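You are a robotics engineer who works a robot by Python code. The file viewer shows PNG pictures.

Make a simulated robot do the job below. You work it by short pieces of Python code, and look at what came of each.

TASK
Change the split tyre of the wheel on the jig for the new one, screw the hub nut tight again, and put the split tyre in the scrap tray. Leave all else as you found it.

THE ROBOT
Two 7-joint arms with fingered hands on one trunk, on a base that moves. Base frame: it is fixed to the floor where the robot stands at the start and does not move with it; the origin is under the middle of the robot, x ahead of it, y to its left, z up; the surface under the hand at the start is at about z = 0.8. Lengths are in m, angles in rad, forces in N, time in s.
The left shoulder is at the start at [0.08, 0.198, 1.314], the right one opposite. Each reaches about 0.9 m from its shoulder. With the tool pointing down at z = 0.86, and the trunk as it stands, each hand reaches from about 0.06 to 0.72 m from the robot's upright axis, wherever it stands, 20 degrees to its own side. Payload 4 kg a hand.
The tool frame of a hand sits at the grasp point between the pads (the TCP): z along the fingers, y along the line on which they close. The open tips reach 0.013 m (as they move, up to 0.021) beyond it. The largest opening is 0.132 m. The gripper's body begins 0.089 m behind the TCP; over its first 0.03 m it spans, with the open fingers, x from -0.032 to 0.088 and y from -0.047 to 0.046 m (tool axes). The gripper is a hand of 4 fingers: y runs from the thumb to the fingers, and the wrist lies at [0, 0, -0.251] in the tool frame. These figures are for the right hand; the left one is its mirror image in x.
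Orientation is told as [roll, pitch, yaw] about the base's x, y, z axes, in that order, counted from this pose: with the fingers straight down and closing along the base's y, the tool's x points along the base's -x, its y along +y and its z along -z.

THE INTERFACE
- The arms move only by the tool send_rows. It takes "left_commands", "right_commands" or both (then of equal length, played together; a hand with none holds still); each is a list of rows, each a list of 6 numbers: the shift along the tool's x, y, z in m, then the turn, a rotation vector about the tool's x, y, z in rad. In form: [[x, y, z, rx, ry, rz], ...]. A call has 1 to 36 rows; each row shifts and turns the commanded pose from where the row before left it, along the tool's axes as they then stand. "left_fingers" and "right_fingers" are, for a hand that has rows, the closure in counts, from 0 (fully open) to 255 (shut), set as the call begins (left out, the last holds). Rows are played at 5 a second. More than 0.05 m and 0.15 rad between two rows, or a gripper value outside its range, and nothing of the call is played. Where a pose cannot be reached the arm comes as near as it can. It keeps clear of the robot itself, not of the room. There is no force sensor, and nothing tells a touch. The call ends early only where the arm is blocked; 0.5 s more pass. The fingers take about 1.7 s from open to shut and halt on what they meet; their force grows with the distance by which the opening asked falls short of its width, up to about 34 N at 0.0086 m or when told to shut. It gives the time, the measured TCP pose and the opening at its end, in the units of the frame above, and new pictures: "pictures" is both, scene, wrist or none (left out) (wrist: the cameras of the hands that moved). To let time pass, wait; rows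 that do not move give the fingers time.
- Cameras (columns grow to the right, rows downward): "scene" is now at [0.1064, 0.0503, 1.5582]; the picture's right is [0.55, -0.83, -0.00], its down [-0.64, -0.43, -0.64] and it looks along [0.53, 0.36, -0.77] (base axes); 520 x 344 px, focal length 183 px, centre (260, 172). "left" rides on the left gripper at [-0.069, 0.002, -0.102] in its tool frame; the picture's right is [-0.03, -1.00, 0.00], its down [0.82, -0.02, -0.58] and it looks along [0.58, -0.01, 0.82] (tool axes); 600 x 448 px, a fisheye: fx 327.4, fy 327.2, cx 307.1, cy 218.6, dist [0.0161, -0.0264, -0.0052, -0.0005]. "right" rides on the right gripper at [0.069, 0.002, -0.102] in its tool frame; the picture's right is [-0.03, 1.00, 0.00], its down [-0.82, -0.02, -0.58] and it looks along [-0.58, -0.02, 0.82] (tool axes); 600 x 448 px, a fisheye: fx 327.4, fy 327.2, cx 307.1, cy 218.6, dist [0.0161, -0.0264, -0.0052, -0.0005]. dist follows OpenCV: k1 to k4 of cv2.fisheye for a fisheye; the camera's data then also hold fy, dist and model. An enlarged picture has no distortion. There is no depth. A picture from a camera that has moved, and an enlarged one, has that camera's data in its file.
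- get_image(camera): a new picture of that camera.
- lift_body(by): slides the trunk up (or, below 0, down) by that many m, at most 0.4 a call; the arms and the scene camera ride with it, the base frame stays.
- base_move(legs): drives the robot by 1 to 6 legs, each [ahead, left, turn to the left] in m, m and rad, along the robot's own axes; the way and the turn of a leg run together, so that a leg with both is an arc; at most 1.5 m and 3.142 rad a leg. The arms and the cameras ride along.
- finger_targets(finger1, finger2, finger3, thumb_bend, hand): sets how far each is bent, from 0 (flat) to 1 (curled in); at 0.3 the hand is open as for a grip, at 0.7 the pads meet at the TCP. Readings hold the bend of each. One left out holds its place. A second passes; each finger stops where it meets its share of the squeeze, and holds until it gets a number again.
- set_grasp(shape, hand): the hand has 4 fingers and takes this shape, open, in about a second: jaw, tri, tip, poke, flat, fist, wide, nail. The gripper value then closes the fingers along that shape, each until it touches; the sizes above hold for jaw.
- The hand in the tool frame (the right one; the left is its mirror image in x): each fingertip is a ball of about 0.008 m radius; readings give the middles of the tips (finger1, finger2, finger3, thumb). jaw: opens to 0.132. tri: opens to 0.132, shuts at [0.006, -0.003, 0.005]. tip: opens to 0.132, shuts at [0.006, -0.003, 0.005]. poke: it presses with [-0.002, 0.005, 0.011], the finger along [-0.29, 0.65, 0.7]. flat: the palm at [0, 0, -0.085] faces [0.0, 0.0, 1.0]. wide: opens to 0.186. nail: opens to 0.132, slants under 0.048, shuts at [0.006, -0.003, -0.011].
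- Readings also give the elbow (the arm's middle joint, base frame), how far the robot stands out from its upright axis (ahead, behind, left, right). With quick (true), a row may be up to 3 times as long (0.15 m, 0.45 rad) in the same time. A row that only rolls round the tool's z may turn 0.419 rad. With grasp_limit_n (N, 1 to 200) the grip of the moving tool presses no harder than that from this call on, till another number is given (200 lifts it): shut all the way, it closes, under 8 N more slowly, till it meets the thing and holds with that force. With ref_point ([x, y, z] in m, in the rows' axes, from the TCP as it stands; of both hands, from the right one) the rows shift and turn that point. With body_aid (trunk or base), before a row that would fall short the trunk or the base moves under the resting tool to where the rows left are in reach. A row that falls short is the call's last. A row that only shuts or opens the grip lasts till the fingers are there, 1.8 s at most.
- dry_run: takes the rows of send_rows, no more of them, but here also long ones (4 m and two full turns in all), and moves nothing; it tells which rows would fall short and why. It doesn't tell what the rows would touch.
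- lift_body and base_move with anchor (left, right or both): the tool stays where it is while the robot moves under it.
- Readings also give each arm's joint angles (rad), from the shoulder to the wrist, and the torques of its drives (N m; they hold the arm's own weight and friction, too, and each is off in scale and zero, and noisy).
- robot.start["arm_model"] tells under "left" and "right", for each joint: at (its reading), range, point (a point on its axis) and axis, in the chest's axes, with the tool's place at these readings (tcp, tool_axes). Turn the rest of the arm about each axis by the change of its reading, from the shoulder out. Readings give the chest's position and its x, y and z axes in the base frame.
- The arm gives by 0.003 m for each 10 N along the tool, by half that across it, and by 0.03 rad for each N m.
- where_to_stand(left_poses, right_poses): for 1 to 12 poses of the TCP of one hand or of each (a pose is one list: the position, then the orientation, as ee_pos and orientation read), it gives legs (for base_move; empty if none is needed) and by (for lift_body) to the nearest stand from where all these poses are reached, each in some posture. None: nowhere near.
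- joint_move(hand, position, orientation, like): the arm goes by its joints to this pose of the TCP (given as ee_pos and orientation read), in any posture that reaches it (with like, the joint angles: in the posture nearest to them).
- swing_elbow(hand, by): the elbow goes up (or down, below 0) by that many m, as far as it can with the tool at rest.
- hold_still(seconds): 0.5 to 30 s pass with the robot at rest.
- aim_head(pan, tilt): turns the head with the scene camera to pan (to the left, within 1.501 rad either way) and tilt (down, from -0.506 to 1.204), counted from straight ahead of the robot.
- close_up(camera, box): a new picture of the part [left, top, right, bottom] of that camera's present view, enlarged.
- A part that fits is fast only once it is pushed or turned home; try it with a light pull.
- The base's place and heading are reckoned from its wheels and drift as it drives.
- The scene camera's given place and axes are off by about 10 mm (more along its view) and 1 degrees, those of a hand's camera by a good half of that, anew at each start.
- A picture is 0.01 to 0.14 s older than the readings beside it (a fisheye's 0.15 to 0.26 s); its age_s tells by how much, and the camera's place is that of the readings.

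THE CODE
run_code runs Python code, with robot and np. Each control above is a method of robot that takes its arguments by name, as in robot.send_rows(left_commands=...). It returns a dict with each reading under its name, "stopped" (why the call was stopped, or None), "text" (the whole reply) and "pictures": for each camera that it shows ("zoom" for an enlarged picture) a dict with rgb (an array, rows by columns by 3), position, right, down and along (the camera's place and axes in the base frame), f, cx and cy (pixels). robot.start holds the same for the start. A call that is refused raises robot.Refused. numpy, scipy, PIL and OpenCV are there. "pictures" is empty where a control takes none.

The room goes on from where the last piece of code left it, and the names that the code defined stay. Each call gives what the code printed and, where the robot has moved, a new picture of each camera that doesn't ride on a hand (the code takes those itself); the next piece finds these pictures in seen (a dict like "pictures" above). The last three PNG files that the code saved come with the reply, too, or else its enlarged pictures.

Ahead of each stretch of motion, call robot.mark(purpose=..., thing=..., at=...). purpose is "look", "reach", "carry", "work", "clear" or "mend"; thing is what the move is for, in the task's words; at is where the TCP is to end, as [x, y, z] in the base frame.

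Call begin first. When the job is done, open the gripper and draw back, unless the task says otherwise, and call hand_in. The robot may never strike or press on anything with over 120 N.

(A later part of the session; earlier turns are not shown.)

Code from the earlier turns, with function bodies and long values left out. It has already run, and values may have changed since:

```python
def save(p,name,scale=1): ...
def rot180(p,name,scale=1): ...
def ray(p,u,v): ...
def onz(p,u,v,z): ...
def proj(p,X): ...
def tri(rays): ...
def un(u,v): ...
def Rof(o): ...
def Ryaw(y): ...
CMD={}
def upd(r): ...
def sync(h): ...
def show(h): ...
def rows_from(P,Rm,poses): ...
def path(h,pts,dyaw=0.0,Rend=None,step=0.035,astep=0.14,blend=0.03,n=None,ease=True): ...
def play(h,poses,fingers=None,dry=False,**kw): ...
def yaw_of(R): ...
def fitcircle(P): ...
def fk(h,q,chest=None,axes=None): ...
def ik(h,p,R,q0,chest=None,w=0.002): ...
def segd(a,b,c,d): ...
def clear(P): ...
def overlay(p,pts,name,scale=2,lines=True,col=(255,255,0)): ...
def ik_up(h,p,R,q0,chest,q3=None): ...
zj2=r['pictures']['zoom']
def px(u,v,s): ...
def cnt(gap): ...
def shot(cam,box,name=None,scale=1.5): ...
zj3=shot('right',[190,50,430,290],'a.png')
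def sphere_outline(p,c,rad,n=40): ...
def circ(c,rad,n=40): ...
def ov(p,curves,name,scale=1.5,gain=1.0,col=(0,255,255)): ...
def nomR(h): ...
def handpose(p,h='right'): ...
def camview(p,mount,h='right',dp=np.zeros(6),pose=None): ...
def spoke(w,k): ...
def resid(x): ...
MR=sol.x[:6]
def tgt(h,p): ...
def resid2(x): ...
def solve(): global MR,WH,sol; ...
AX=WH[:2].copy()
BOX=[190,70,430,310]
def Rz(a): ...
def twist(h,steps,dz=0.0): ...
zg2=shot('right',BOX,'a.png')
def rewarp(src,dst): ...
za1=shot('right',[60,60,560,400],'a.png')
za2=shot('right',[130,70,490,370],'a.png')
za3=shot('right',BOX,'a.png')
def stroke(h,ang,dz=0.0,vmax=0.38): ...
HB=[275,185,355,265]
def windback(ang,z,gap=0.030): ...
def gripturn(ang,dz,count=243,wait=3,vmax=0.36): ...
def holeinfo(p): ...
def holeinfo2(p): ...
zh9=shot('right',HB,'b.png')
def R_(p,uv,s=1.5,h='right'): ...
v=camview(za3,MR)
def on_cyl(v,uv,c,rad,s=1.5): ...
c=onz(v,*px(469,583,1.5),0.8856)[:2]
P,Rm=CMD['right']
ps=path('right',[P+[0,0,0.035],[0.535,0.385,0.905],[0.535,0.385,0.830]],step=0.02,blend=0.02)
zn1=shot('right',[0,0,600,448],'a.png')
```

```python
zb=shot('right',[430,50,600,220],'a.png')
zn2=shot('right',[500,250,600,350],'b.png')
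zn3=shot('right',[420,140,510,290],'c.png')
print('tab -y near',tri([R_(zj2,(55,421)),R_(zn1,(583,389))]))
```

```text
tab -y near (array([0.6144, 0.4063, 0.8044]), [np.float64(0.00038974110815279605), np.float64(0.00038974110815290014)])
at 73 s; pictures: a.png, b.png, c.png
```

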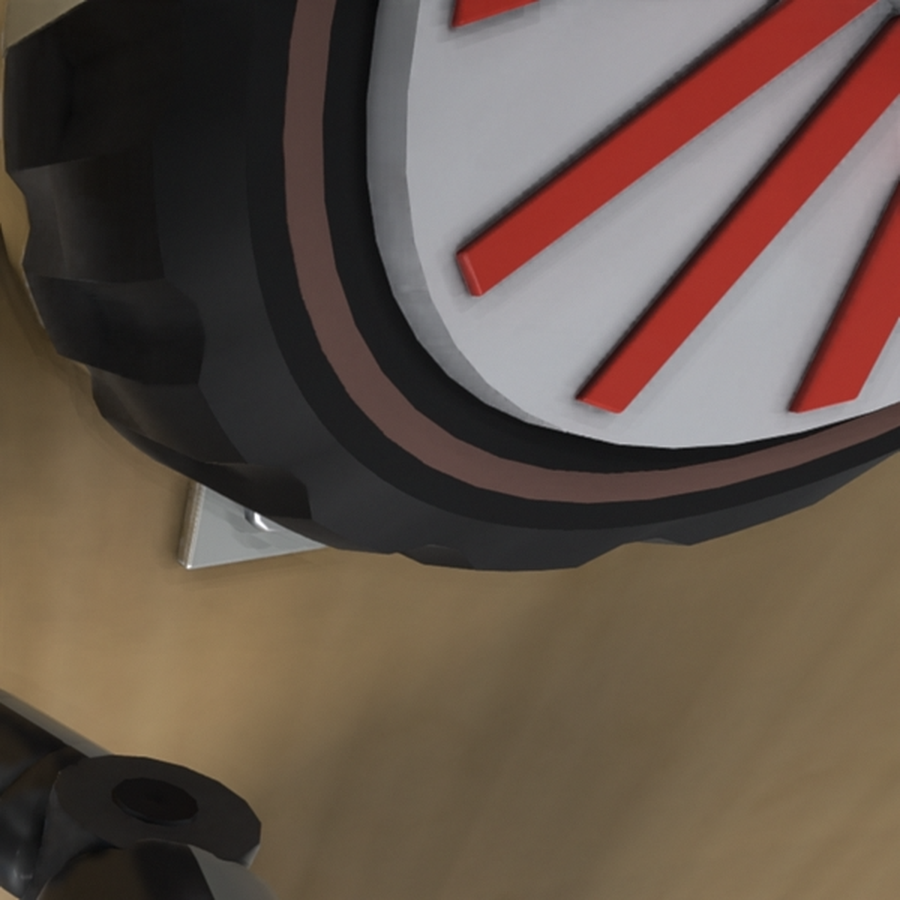

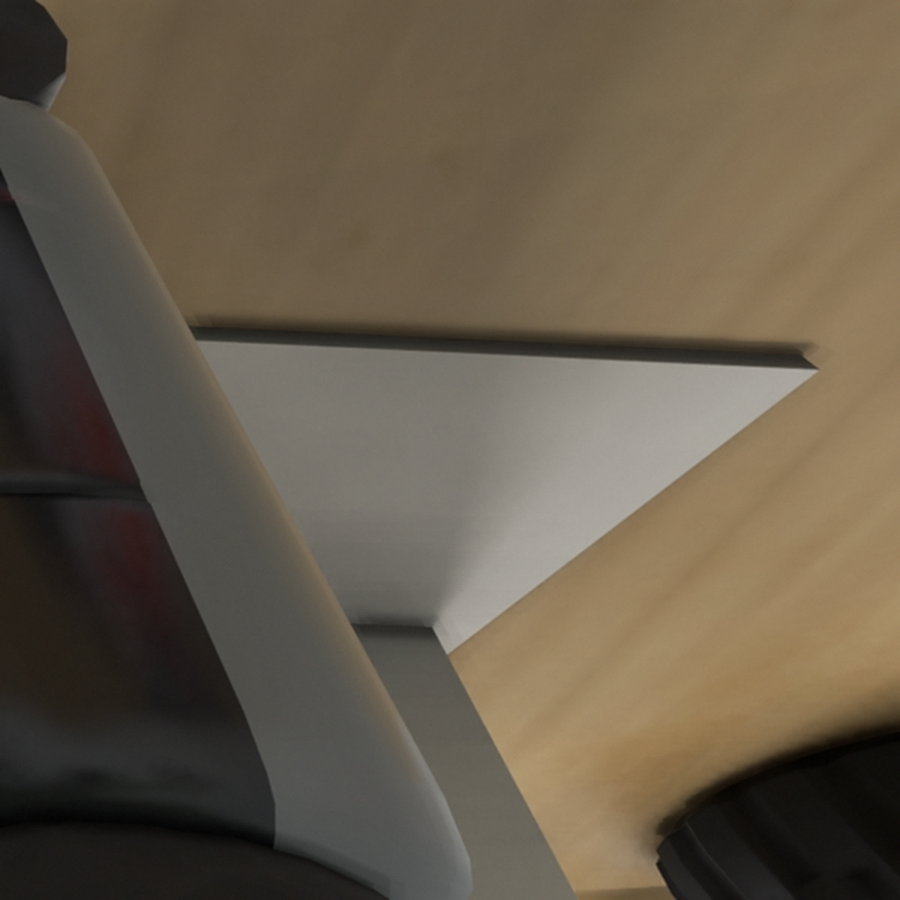

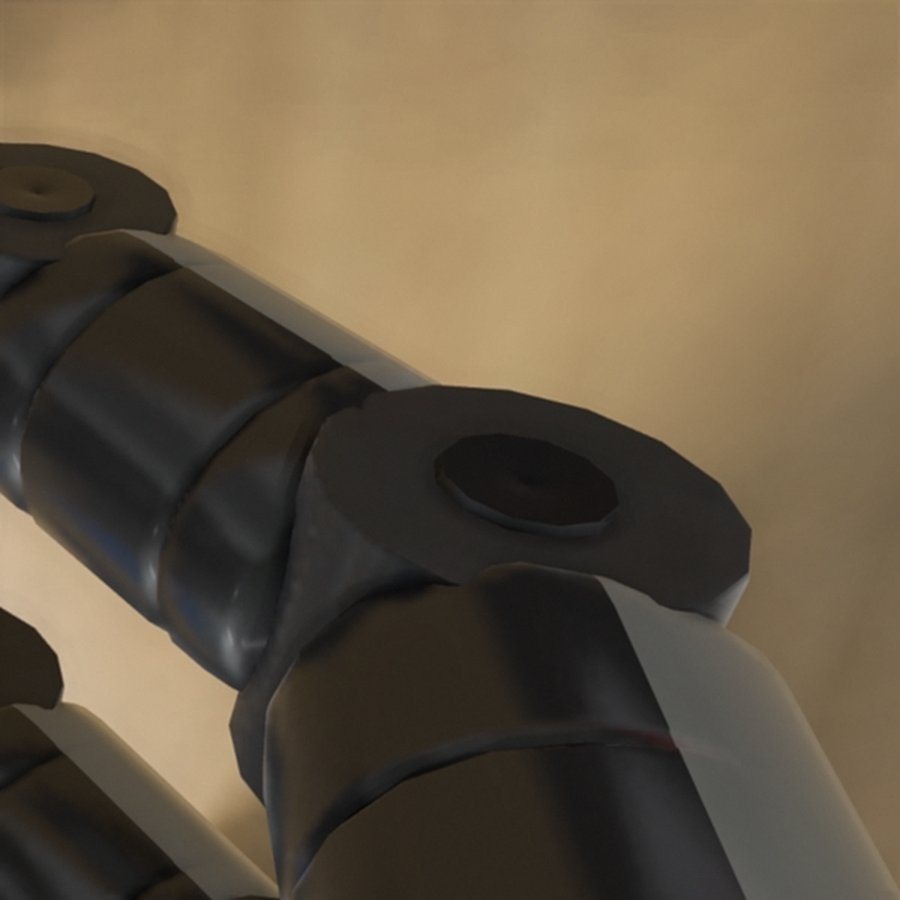

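```python
print('tab',tri([R_(zj2,(55,421)),R_(zb,(189,567))]))
v=camview(zn1,MR); AX=np.array([0.6222,0.4717])
ov(v,[circ([*AX,0.8597],0.012),circ([*AX,0.8702],0.012),circ([*AX,0.8597],0.0365),circ([*AX,0.8565],0.0365),circ([*AX,0.8565],0.04),
      circ([0.93,0.116,0.841],0.04),circ([0.93,0.116,0.806],0.049),circ([0.93,0.116,0.836],0.049)],'a.png',scale=2)
print('new tyre top ring by two views')
vr=camview(zn1,MR)
for z in (0.838,0.841,0.844,0.847): print(z,fitcircle([onz(vr,*px(u,w,1.5),z) for u,w in [(738,631),(745,624),(770,616),(800,613),(825,615),(831,619),(820,627),(790,634),(760,636)]]))
robot.mark(purpose='carry',thing='hub nut',at=[0.535,0.386,0.815])
P,Rm=CMD['right']
play('right',[(np.r_[P[:2],z],Rm) for z in (0.825,0.820,0.816,0.8142)]); show('right')
zh10=shot('right',HB,'b.png'); print(holeinfo2(zh10))
zg10=shot('right',BOX,'c.png')
```

```text
tab (array([0.6145, 0.4062, 0.8041]), [np.float64(0.0003543845991200851), np.float64(0.0003543845991200411)])
new tyre top ring by two views
0.838 (array([0.914 , 0.0965]), np.float64(0.04479798808604774), np.float64(0.0034200500355422293))
0.841 (array([0.902 , 0.1081]), np.float64(0.04335911930984332), np.float64(0.0033102012807328914))
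0.844 (array([0.89  , 0.1196]), np.float64(0.04192025053363509), np.float64(0.003200352525923527))
0.847 (array([0.878 , 0.1312]), np.float64(0.04048138175742126), np.float64(0.0030905037711141292))
right t 73.9 stop None pos [0.5363, 0.3854, 0.8139] ori [-0.001, -0.003, -1.638] gap 0.0062
   q [-1.096, -0.483, 0.805, 1.281, 2.499, 1.958, -2.615] tau [1.76, 8.63, 5.52, 4.27, -0.06, -0.15, 0.55] bend [0.7, 0.7, 0.7, 0.68]
   tips [[0.0181, 0.0093, 0.0035], [-0.0183, 0.009, 0.004], [-0.0175, -0.009, 0.005], [0.0192, -0.0101, 0.0049]] elbow [0.3952, 0.1128, 1.0909] chest [0.3123, 0.3018, 1.3889]
[464.7548 403.5526 242.5637 190.3973   0.0941]
at 74 s; pictures: scene, a.png, b.png, c.png
```

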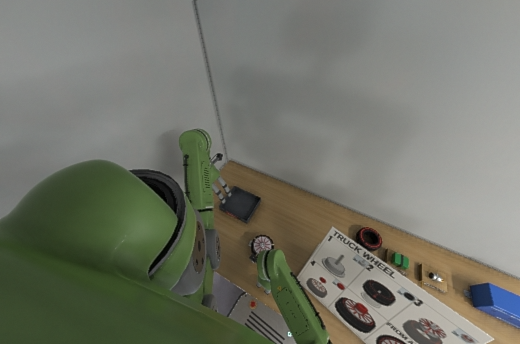

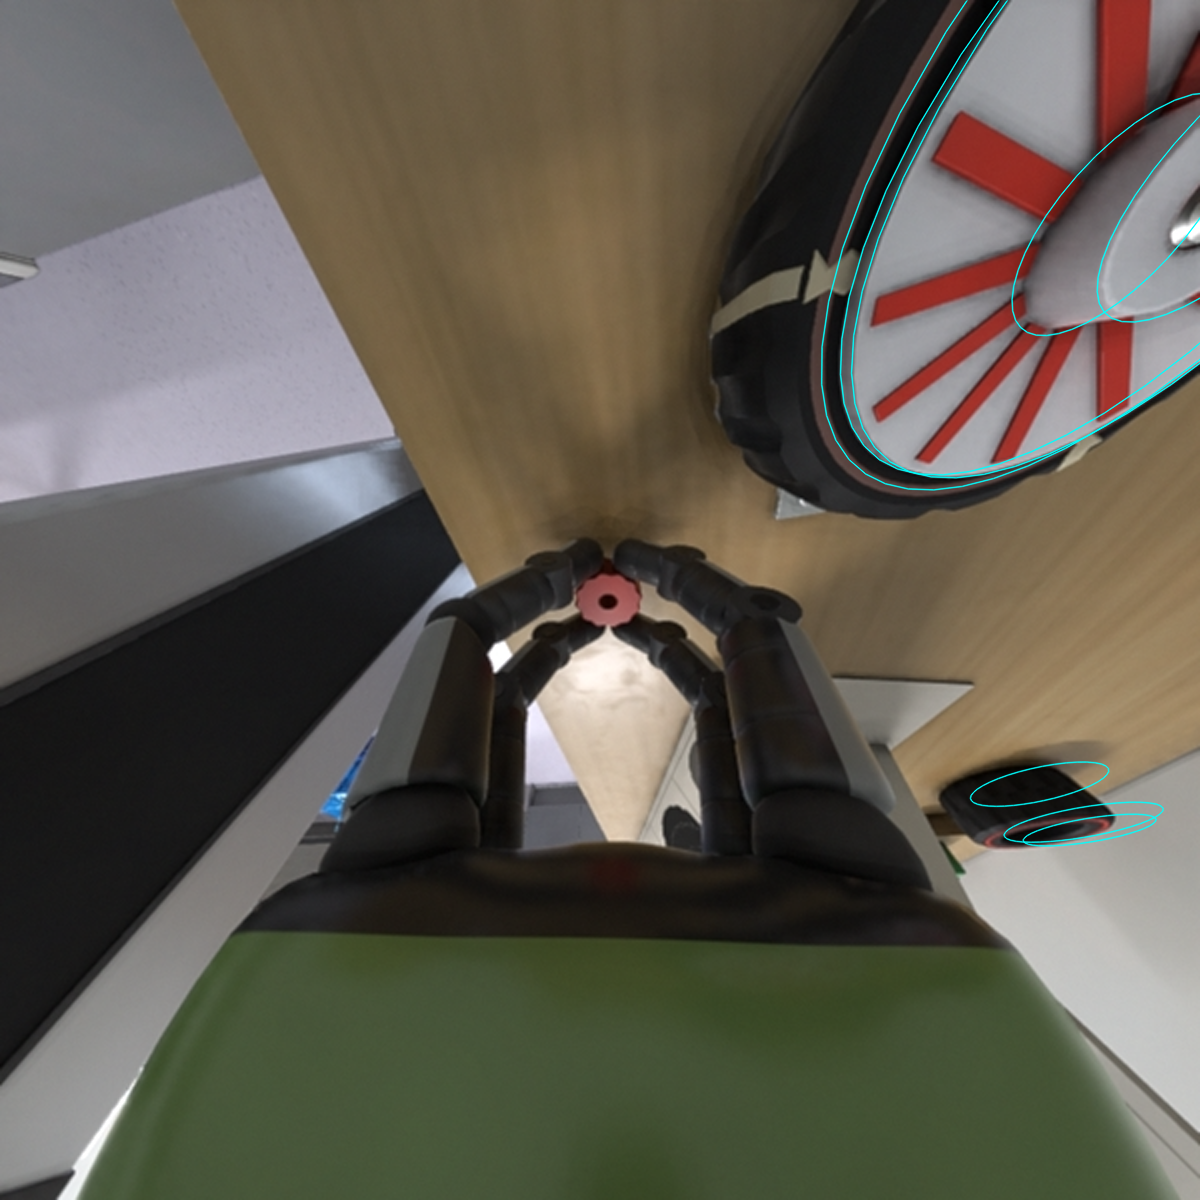

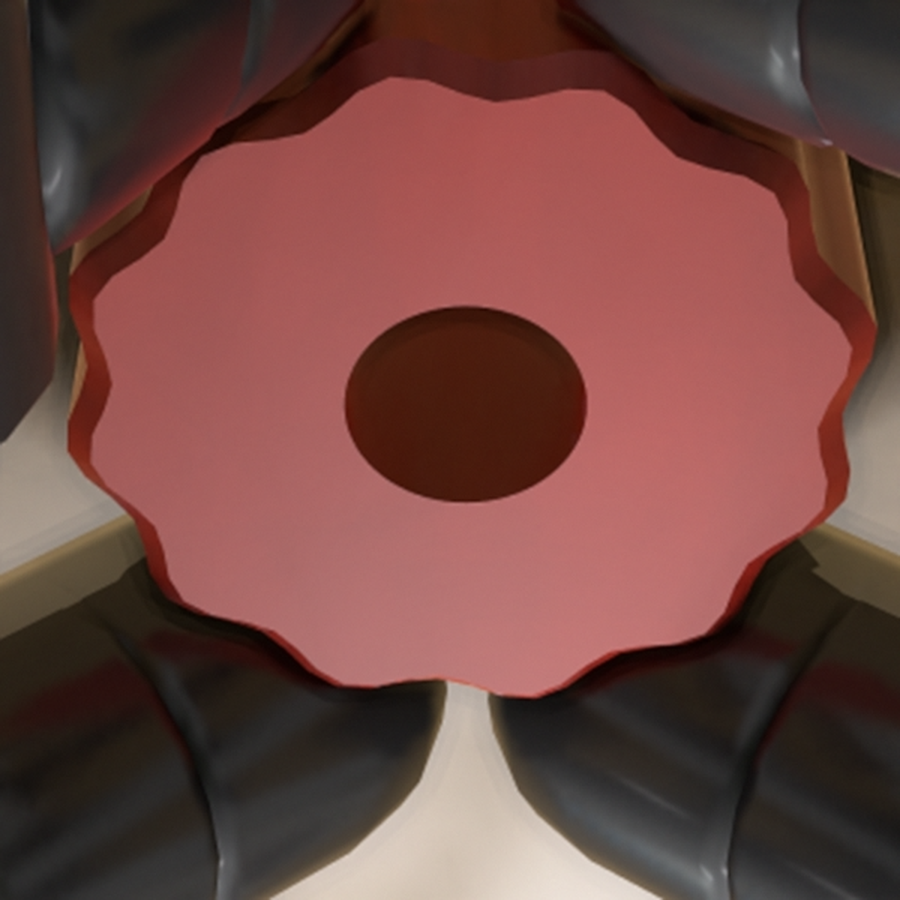

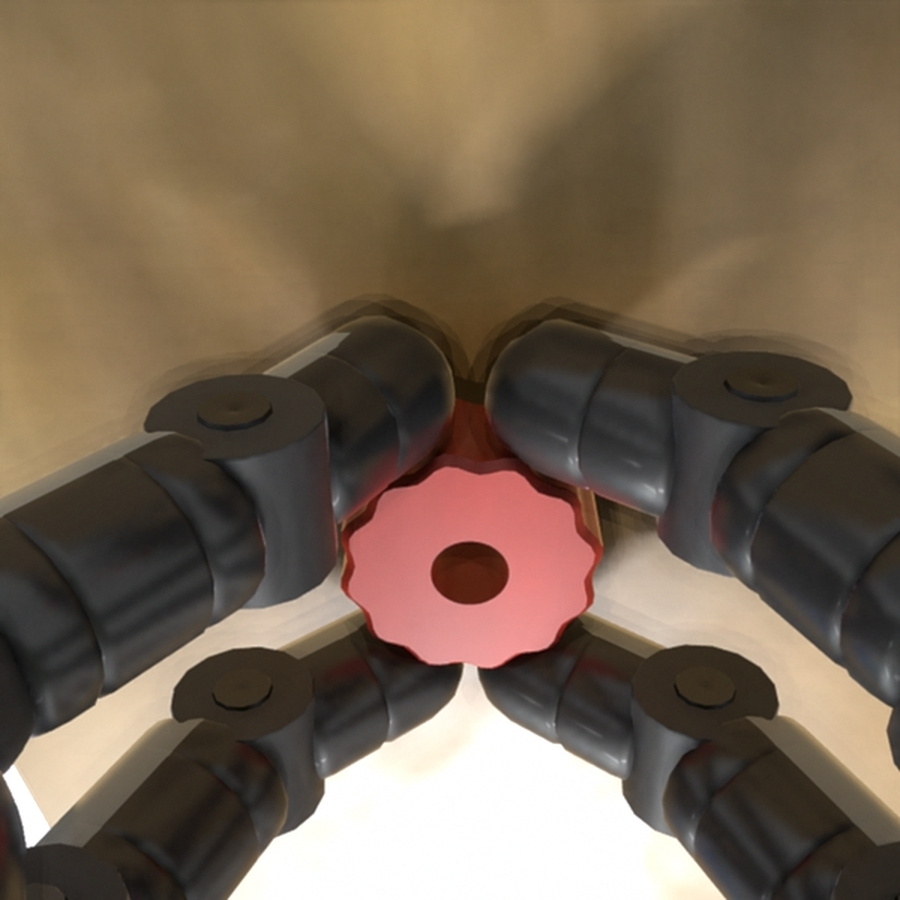

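```python
NUT=CMD['right'][0].copy(); NUTR=CMD['right'][1].copy()
robot.mark(purpose='clear',thing='hub nut',at=[0.535,0.386,0.83])
P,Rm=CMD['right']
play('right',[(P,Rm),(P,Rm)],fingers=cnt(0.036))
zh11=shot('right',BOX,'c.png')
AXC=np.array([0.6209,0.4714])   # the stud's axis in commanded coordinates
T=AXC-0.0183*Rm[:2,0]
robot.mark(purpose='reach',thing='outer rim',at=[T[0],T[1],0.873])
ps=path('right',[np.r_[P[:2],0.91],np.r_[T,0.91],np.r_[T,0.882]],step=0.024,blend=0.025)
play('right',ps); show('right')
zb1=shot('right',[190,40,430,280],'a.png')
zl7=shot('left',[500,100,600,200],'b.png')
```

```text
right t 78.9 stop None pos [0.6207, 0.4546, 0.8819] ori [-0.001, -0.003, -1.638] gap 0.036
   q [-0.99, -0.166, 0.887, 1.009, 2.393, 2.149, -2.826] tau [1.68, 13.41, 7.1, 5.08, 0.04, -0.05, 0.43] bend [0.59, 0.59, 0.59, 0.59]
   tips [[0.0184, 0.0261, 0.0048], [-0.0178, 0.0259, 0.0052], [-0.0185, -0.0273, 0.0046], [0.0177, -0.0264, 0.0047]] elbow [0.4524, 0.1957, 1.1193] chest [0.3126, 0.302, 1.3889]
at 79 s; pictures: scene, c.png, a.png, b.png
```

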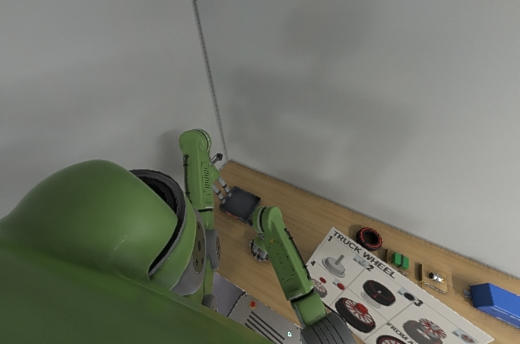

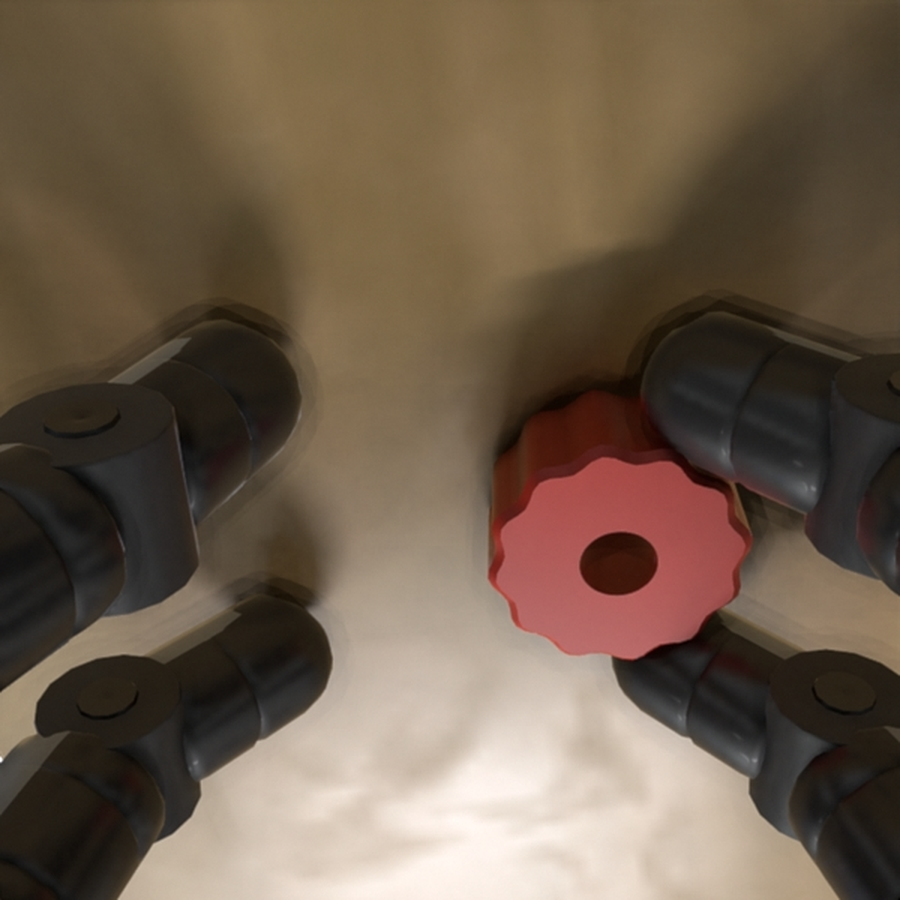

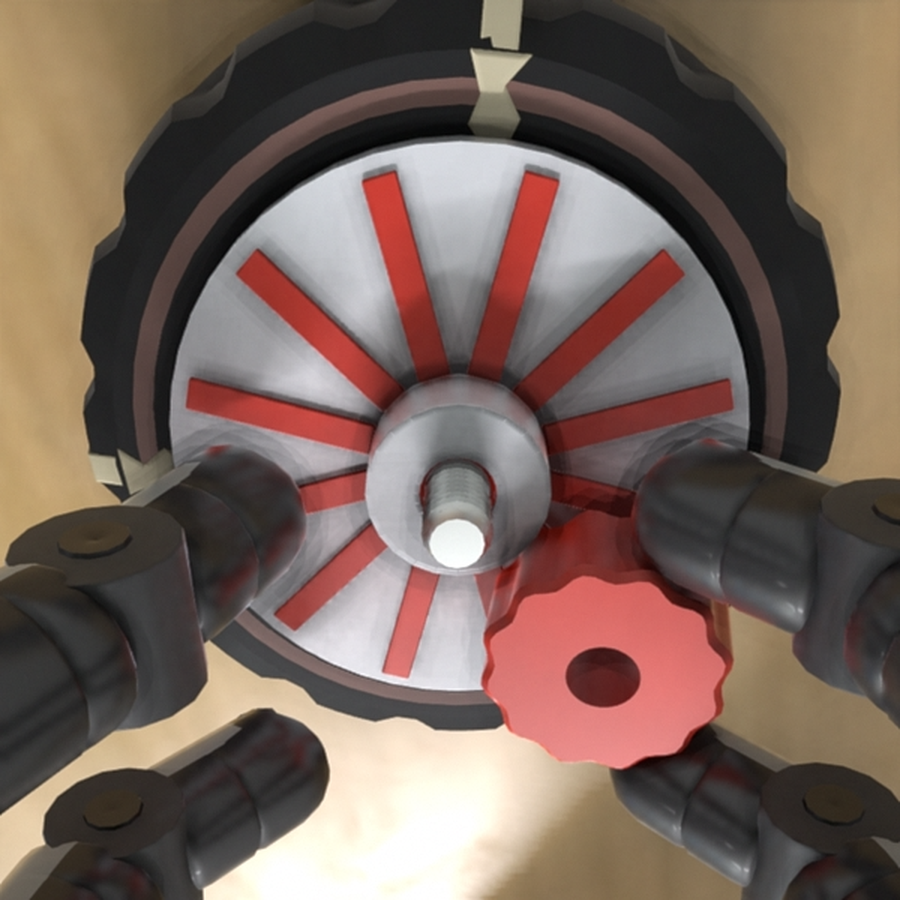

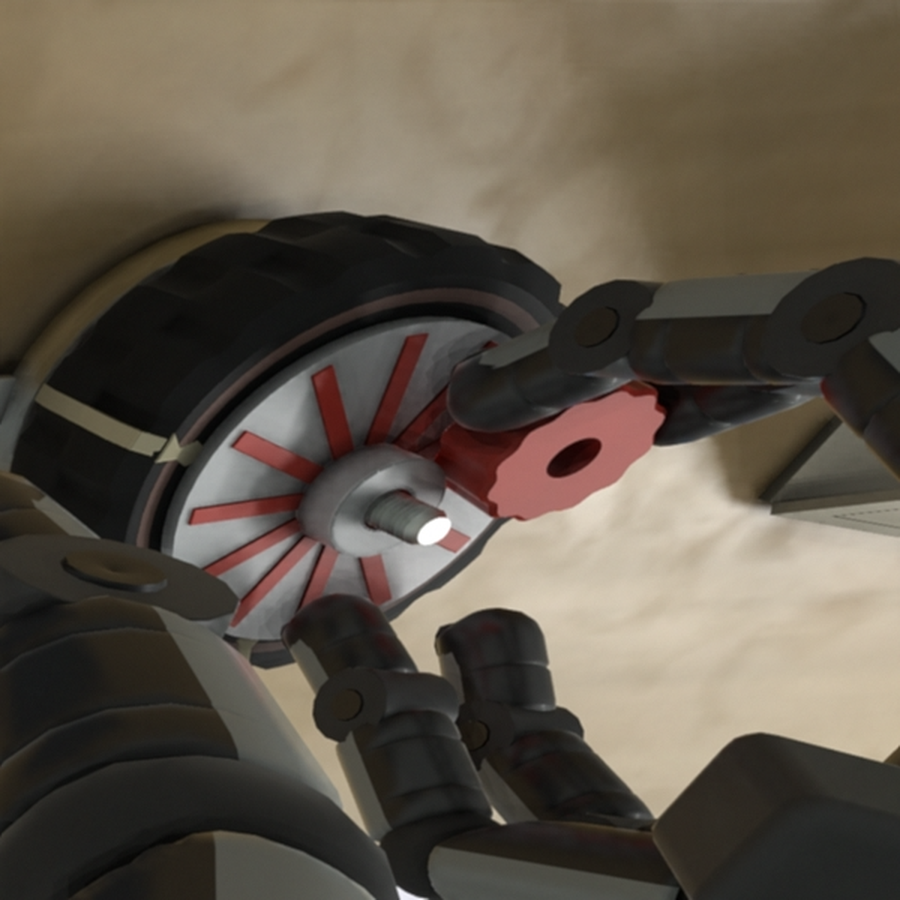

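```python
robot.mark(purpose='mend',thing='hub nut',at=[0.527,0.386,0.815])
P,Rm=CMD['right']; N2=NUT[:2]+[-0.008,0]
ps=path('right',[np.r_[P[:2],0.908],np.r_[N2,0.90],np.r_[N2,0.826]],step=0.02,blend=0.02)
ps+= [(np.r_[N2,z],Rm) for z in (0.820,0.8165,0.8145)]
play('right',ps); show('right')
zh12=shot('right',BOX,'a.png')
zl8=shot('left',[500,130,600,230],'b.png')
```

```text
right t 82.4 stop None pos [0.5294, 0.3854, 0.815] ori [0.001, -0.001, -1.638] gap 0.0364
   q [-1.119, -0.483, 0.787, 1.319, 2.485, 1.984, -2.606] tau [2.12, 7.46, 5.44, 4.3, -0.1, -0.15, 0.44] bend [0.59, 0.59, 0.59, 0.59]
   tips [[0.0184, 0.0261, 0.0048], [-0.0178, 0.0259, 0.0052], [-0.0185, -0.0273, 0.0046], [0.0177, -0.0264, 0.0047]] elbow [0.3967, 0.1057, 1.0896] chest [0.3126, 0.3015, 1.3853]
at 83 s; pictures: scene, a.png, b.png
```

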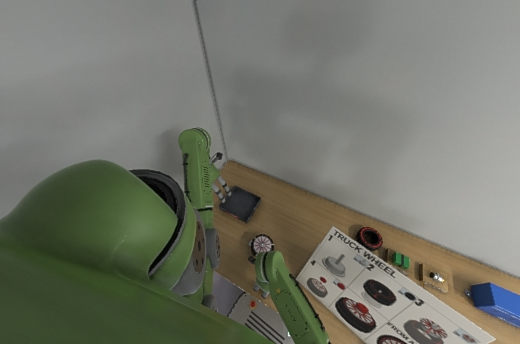

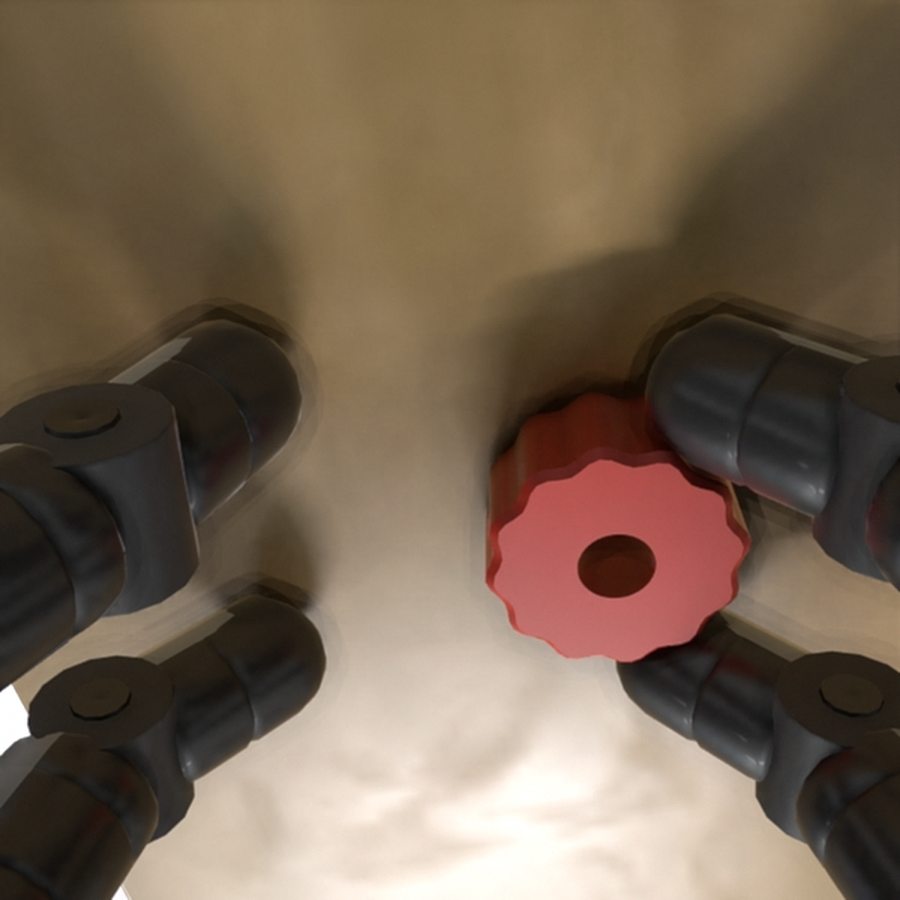

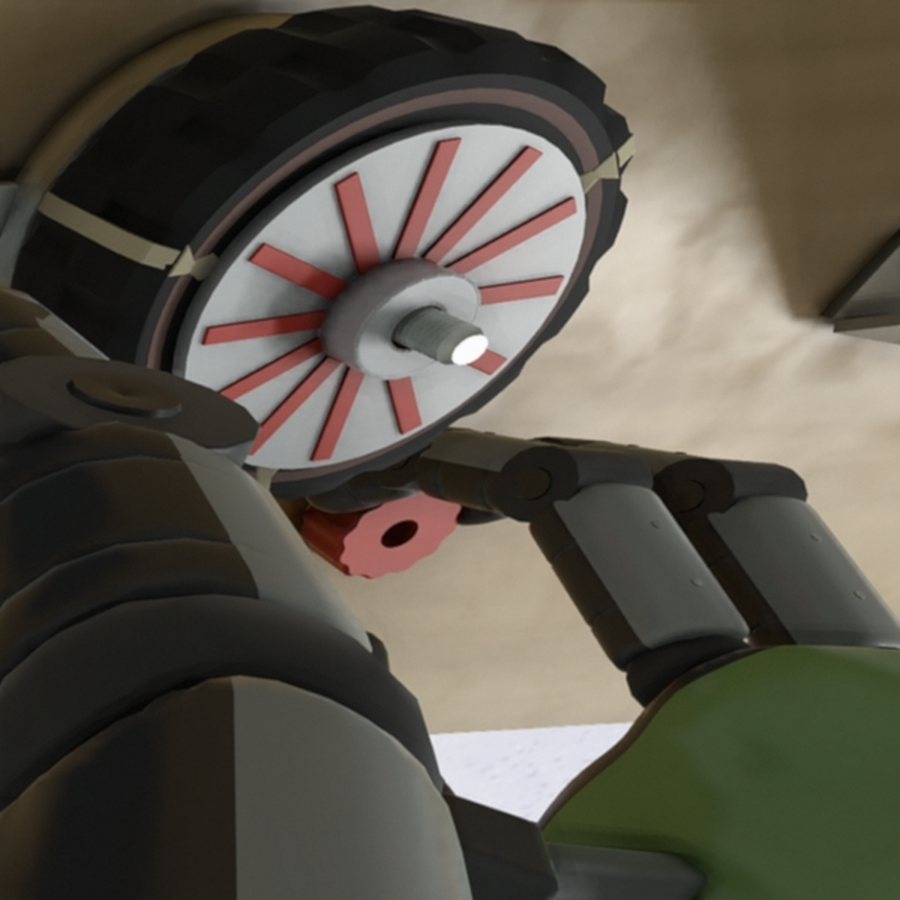

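```python
r=upd(robot.finger_targets(finger2=0.40,hand='right')); show('right')
zh13=shot('right',[170,60,490,330],'a.png')
```

```text
right t 84.0 stop None pos [0.5292, 0.3852, 0.8149] ori [-0.001, -0.001, -1.638] gap 0.0369
   q [-1.119, -0.485, 0.787, 1.319, 2.485, 1.984, -2.606] tau [2.41, 7.01, 4.88, 4.01, -0.22, -0.23, 0.44] bend [0.59, 0.38, 0.59, 0.59]
   tips [[0.0184, 0.0261, 0.0048], [-0.018, 0.0617, 0.0052], [-0.018, -0.026, 0.0049], [0.0177, -0.0264, 0.0047]] elbow [0.3967, 0.1057, 1.0896] chest [0.3125, 0.3015, 1.3852]
at 84 s; pictures: scene, a.png
```

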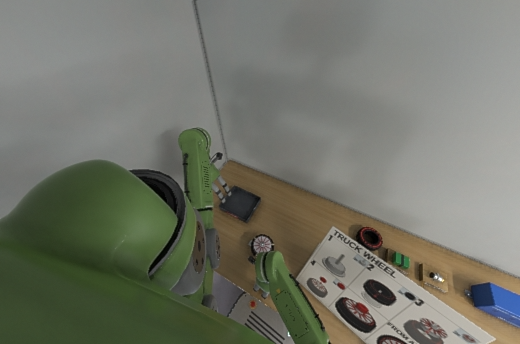

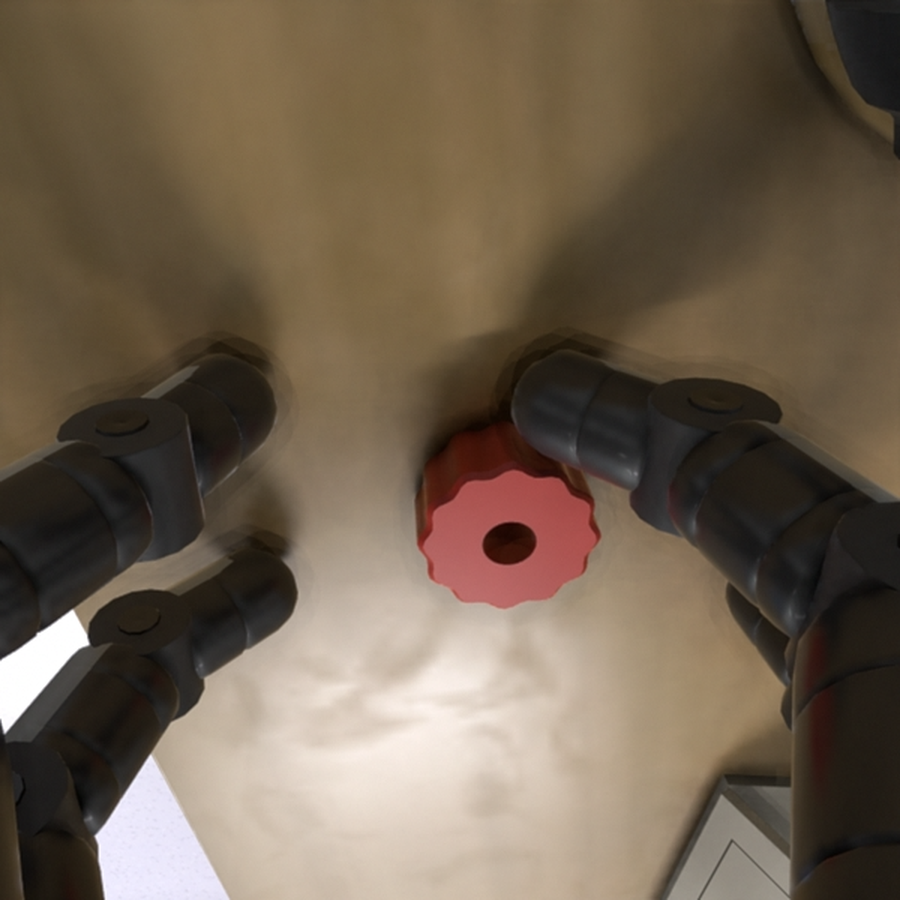

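```python
v=camview(zh13,MR); print('nut',onz(v,*px(509,543,1.5),0.8155))
robot.mark(purpose='clear',thing='hub nut',at=[0.545,0.40,0.895])
P,Rm=CMD['right']; d=0.004*Rm[:,0]+0.004*Rm[:,1]
ps=path('right',[P+d+[0,0,0.003],P+d+[0,0,0.05],[0.545,0.40,0.895]],step=0.018,blend=0.02)
play('right',ps); show('right')
zh14=shot('right',[190,40,430,280],'a.png')
```

```text
nut [0.5471 0.381  0.8155]
right t 85.8 stop None pos [0.5466, 0.4009, 0.8946] ori [0.001, -0.001, -1.638] gap 0.0369
   q [-1.091, -0.51, 1.004, 1.337, 2.288, 2.314, -2.831] tau [2.25, 9.2, 5.89, 3.88, -0.32, 0.04, 0.49] bend [0.59, 0.4, 0.59, 0.59]
   tips [[0.0184, 0.0261, 0.0048], [-0.0182, 0.0567, 0.0052], [-0.018, -0.026, 0.0049], [0.0177, -0.0264, 0.0047]] elbow [0.4063, 0.1295, 1.1024] chest [0.3129, 0.3026, 1.3794]
at 86 s; pictures: scene, a.png
```

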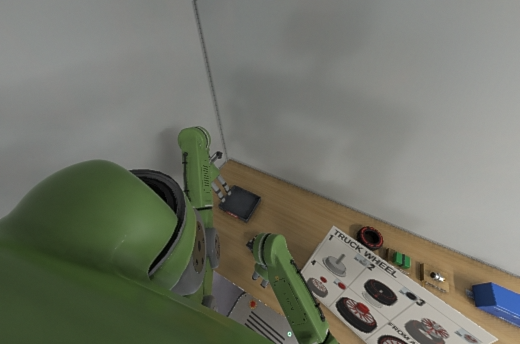

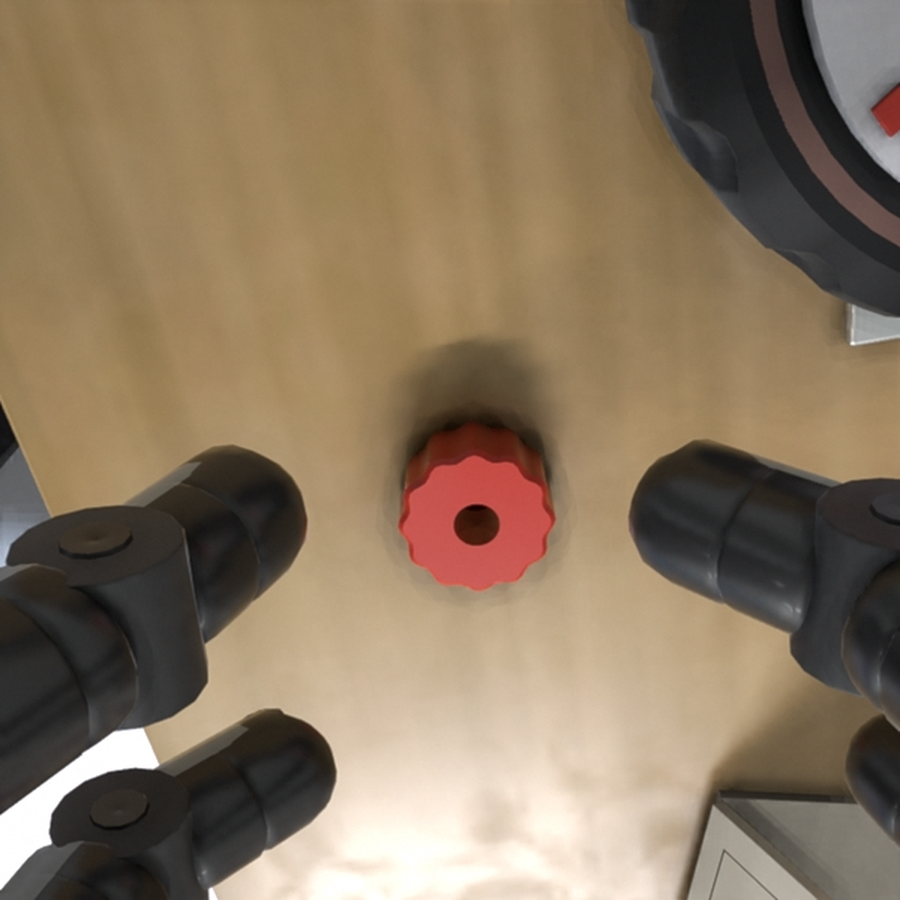

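```python
print('nut',tri([R_(zh13,(509,543)),R_(zh14,(477,525))]),onz(camview(zh14,MR),*px(477,525,1.5),0.8155))
NUTP=onz(camview(zh14,MR),*px(477,525,1.5),0.8155)
v=camview(zb1,MR)
sp=[(380,177),(541,177),(676,261),(731,395),(248,261),(190,394),(286,620),(397,674)]
c,rad,sdv=fitcircle([onz(v,*px(u,w,1.5),0.8604) for u,w in sp]); print(c,rad,sdv,v['e'],zb1['cmd'][0])
off=v['Rt'].T@(np.r_[c,0.8604]-v['e']); print('axis in tool',off,'stud top',v['Rt'].T@(onz(v,*px(457,543,1.5),0.8825)-v['e']))
Rm=CMD['right'][1]
T=zb1['cmd'][0][:2]+(Rm@np.array([off[0]-0.0181,off[1],0]))[:2]; print(T)
robot.mark(purpose='reach',thing='outer rim',at=[T[0],T[1],0.873])
ps=path('right',[np.r_[T[0]-0.02,T[1]-0.015,0.908],np.r_[T,0.905],np.r_[T,0.878]],step=0.02,blend=0.02)+[(np.r_[T,0.875],Rm),(np.r_[T,0.8735],Rm)]
play('right',ps,fingers=cnt(0.036)); show('right')
zb2=shot('right',[190,40,430,280],'a.png')
zl9=shot('left',[500,100,600,200],'b.png')
```

```text
nut (array([0.5475, 0.3796, 0.8136]), [np.float64(0.00015975824000066477), np.float64(0.0001597582400006327)]) [0.5476 0.3807 0.8155]
[0.6207 0.4723] 0.033510685881508476 0.00010528819922472653 [0.6207 0.4546 0.8819] [0.6198 0.4531 0.882 ]
axis in tool [ 0.0178 -0.0012  0.0215] stud top [ 0.0178 -0.0014 -0.0006]
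[0.6186 0.4529]
right t 88.3 stop None pos [0.6207, 0.4547, 0.8754] ori [0.0, 0.004, -1.638] gap 0.0372
   q [-0.991, -0.147, 0.836, 1.08, 2.365, 2.199, -2.857] tau [1.45, 11.28, 3.84, 2.77, -0.05, -0.08, 0.58] bend [0.59, 0.59, 0.59, 0.58]
   tips [[0.0184, 0.0261, 0.0048], [-0.0178, 0.0269, 0.0054], [-0.018, -0.026, 0.0049], [0.0177, -0.0264, 0.0047]] elbow [0.4499, 0.1965, 1.1031] chest [0.3127, 0.3018, 1.3766]
at 88 s; pictures: scene, a.png, b.png
```

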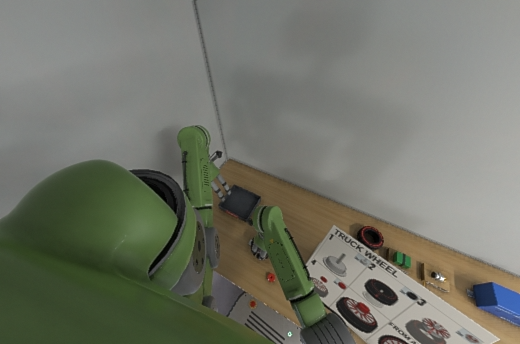

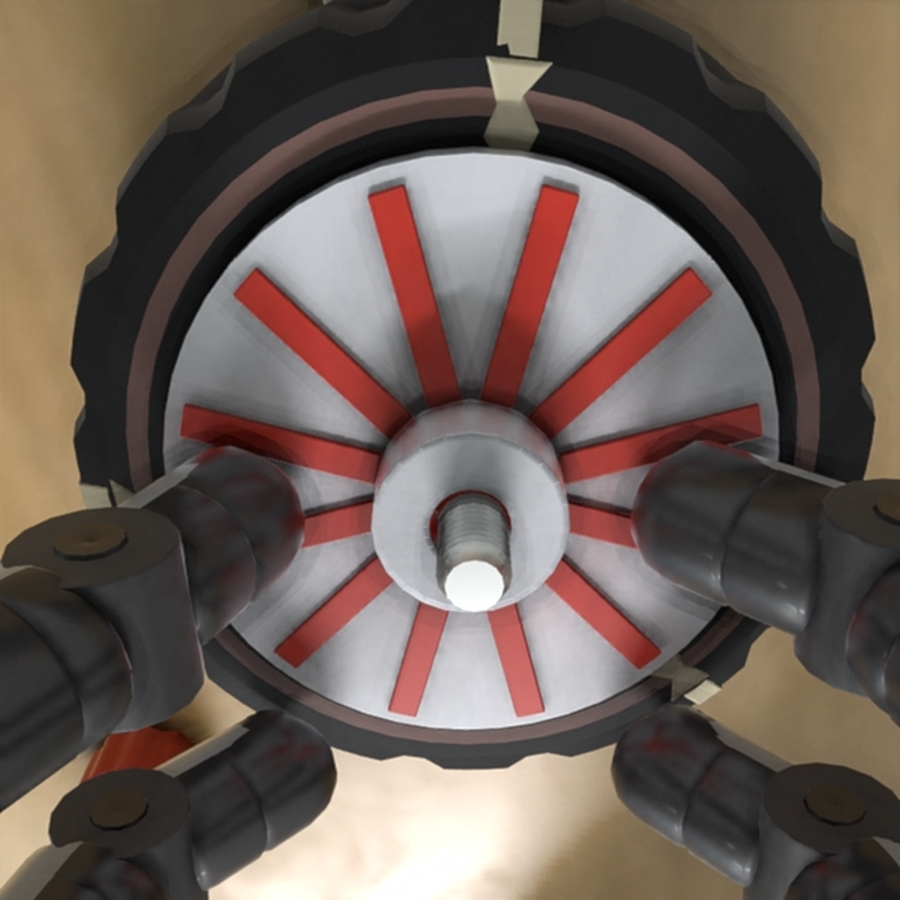

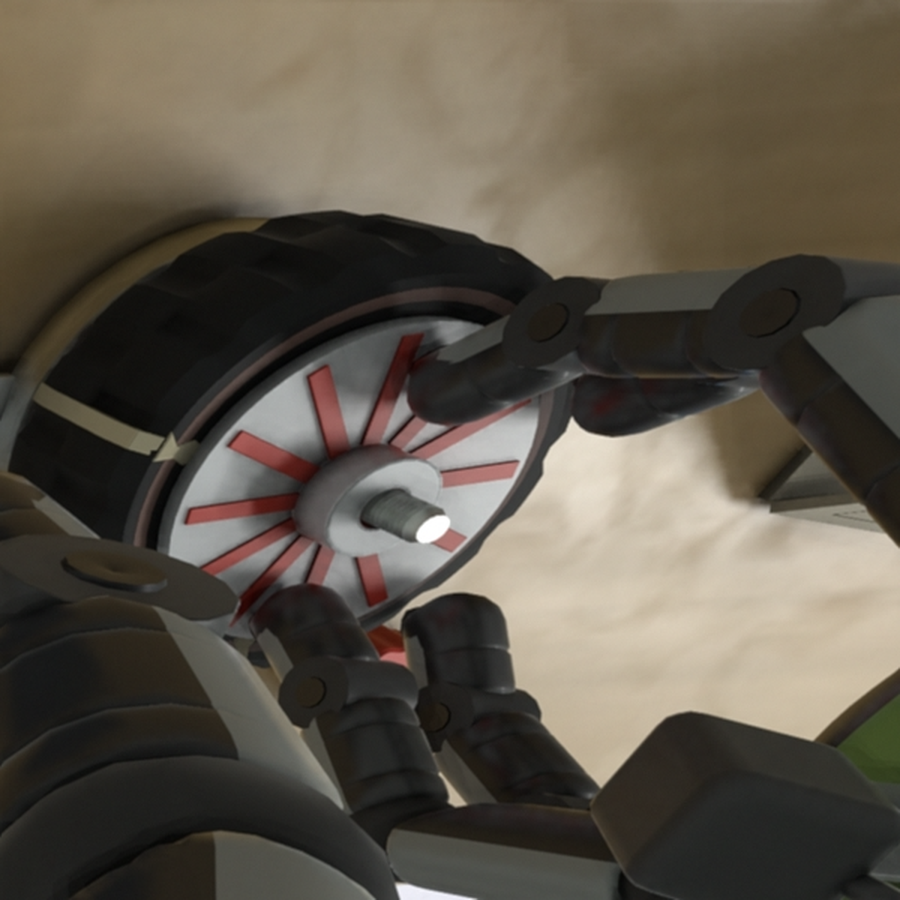

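```python
robot.mark(purpose='reach',thing='outer rim',at=[T[0],T[1],0.875])
P,Rm=CMD['right']
play('right',[(P+[0,0,0.0005],Rm)]*4,fingers=cnt(0.015)); show('right')
zb3=shot('right',[190,40,430,280],'a.png')
robot.mark(purpose='carry',thing='outer rim',at=[T[0],T[1],0.882])
play('right',[(P+[0,0,z],Rm) for z in (0.002,0.005,0.008)]); show('right')
zb4=shot('right',[190,40,430,280],'b.png')
zl10=shot('left',[500,100,600,200],'c.png')
```

```text
right t 89.6 stop None pos [0.6208, 0.456, 0.8745] ori [0.002, -0.001, -1.638] gap 0.0212
   q [-0.991, -0.147, 0.834, 1.079, 2.365, 2.199, -2.855] tau [3.54, 10.2, 5.3, 3.4, -0.73, 0.28, 0.44] bend [0.67, 0.73, 0.73, 0.63]
   tips [[0.018, 0.0149, 0.003], [-0.0179, 0.0032, -0.0009], [-0.0183, -0.0046, -0.0018], [0.0193, -0.0136, 0.0018]] elbow [0.4499, 0.1965, 1.1031] chest [0.3132, 0.3033, 1.376]
right t 90.7 stop None pos [0.6202, 0.4547, 0.8811] ori [0.002, -0.003, -1.638] gap 0.0201
   q [-0.991, -0.154, 0.855, 1.079, 2.346, 2.225, -2.875] tau [2.27, 13.2, 6.18, 3.98, -0.61, 0.49, 0.34] bend [0.67, 0.73, 0.72, 0.64]
   tips [[0.018, 0.0149, 0.003], [-0.018, 0.0056, 0.0007], [-0.0183, -0.0047, 0.0002], [0.0178, -0.0156, 0.0022]] elbow [0.4516, 0.1962, 1.1043] chest [0.3135, 0.3033, 1.376]
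at 91 s; pictures: scene, a.png, b.png, c.png
```

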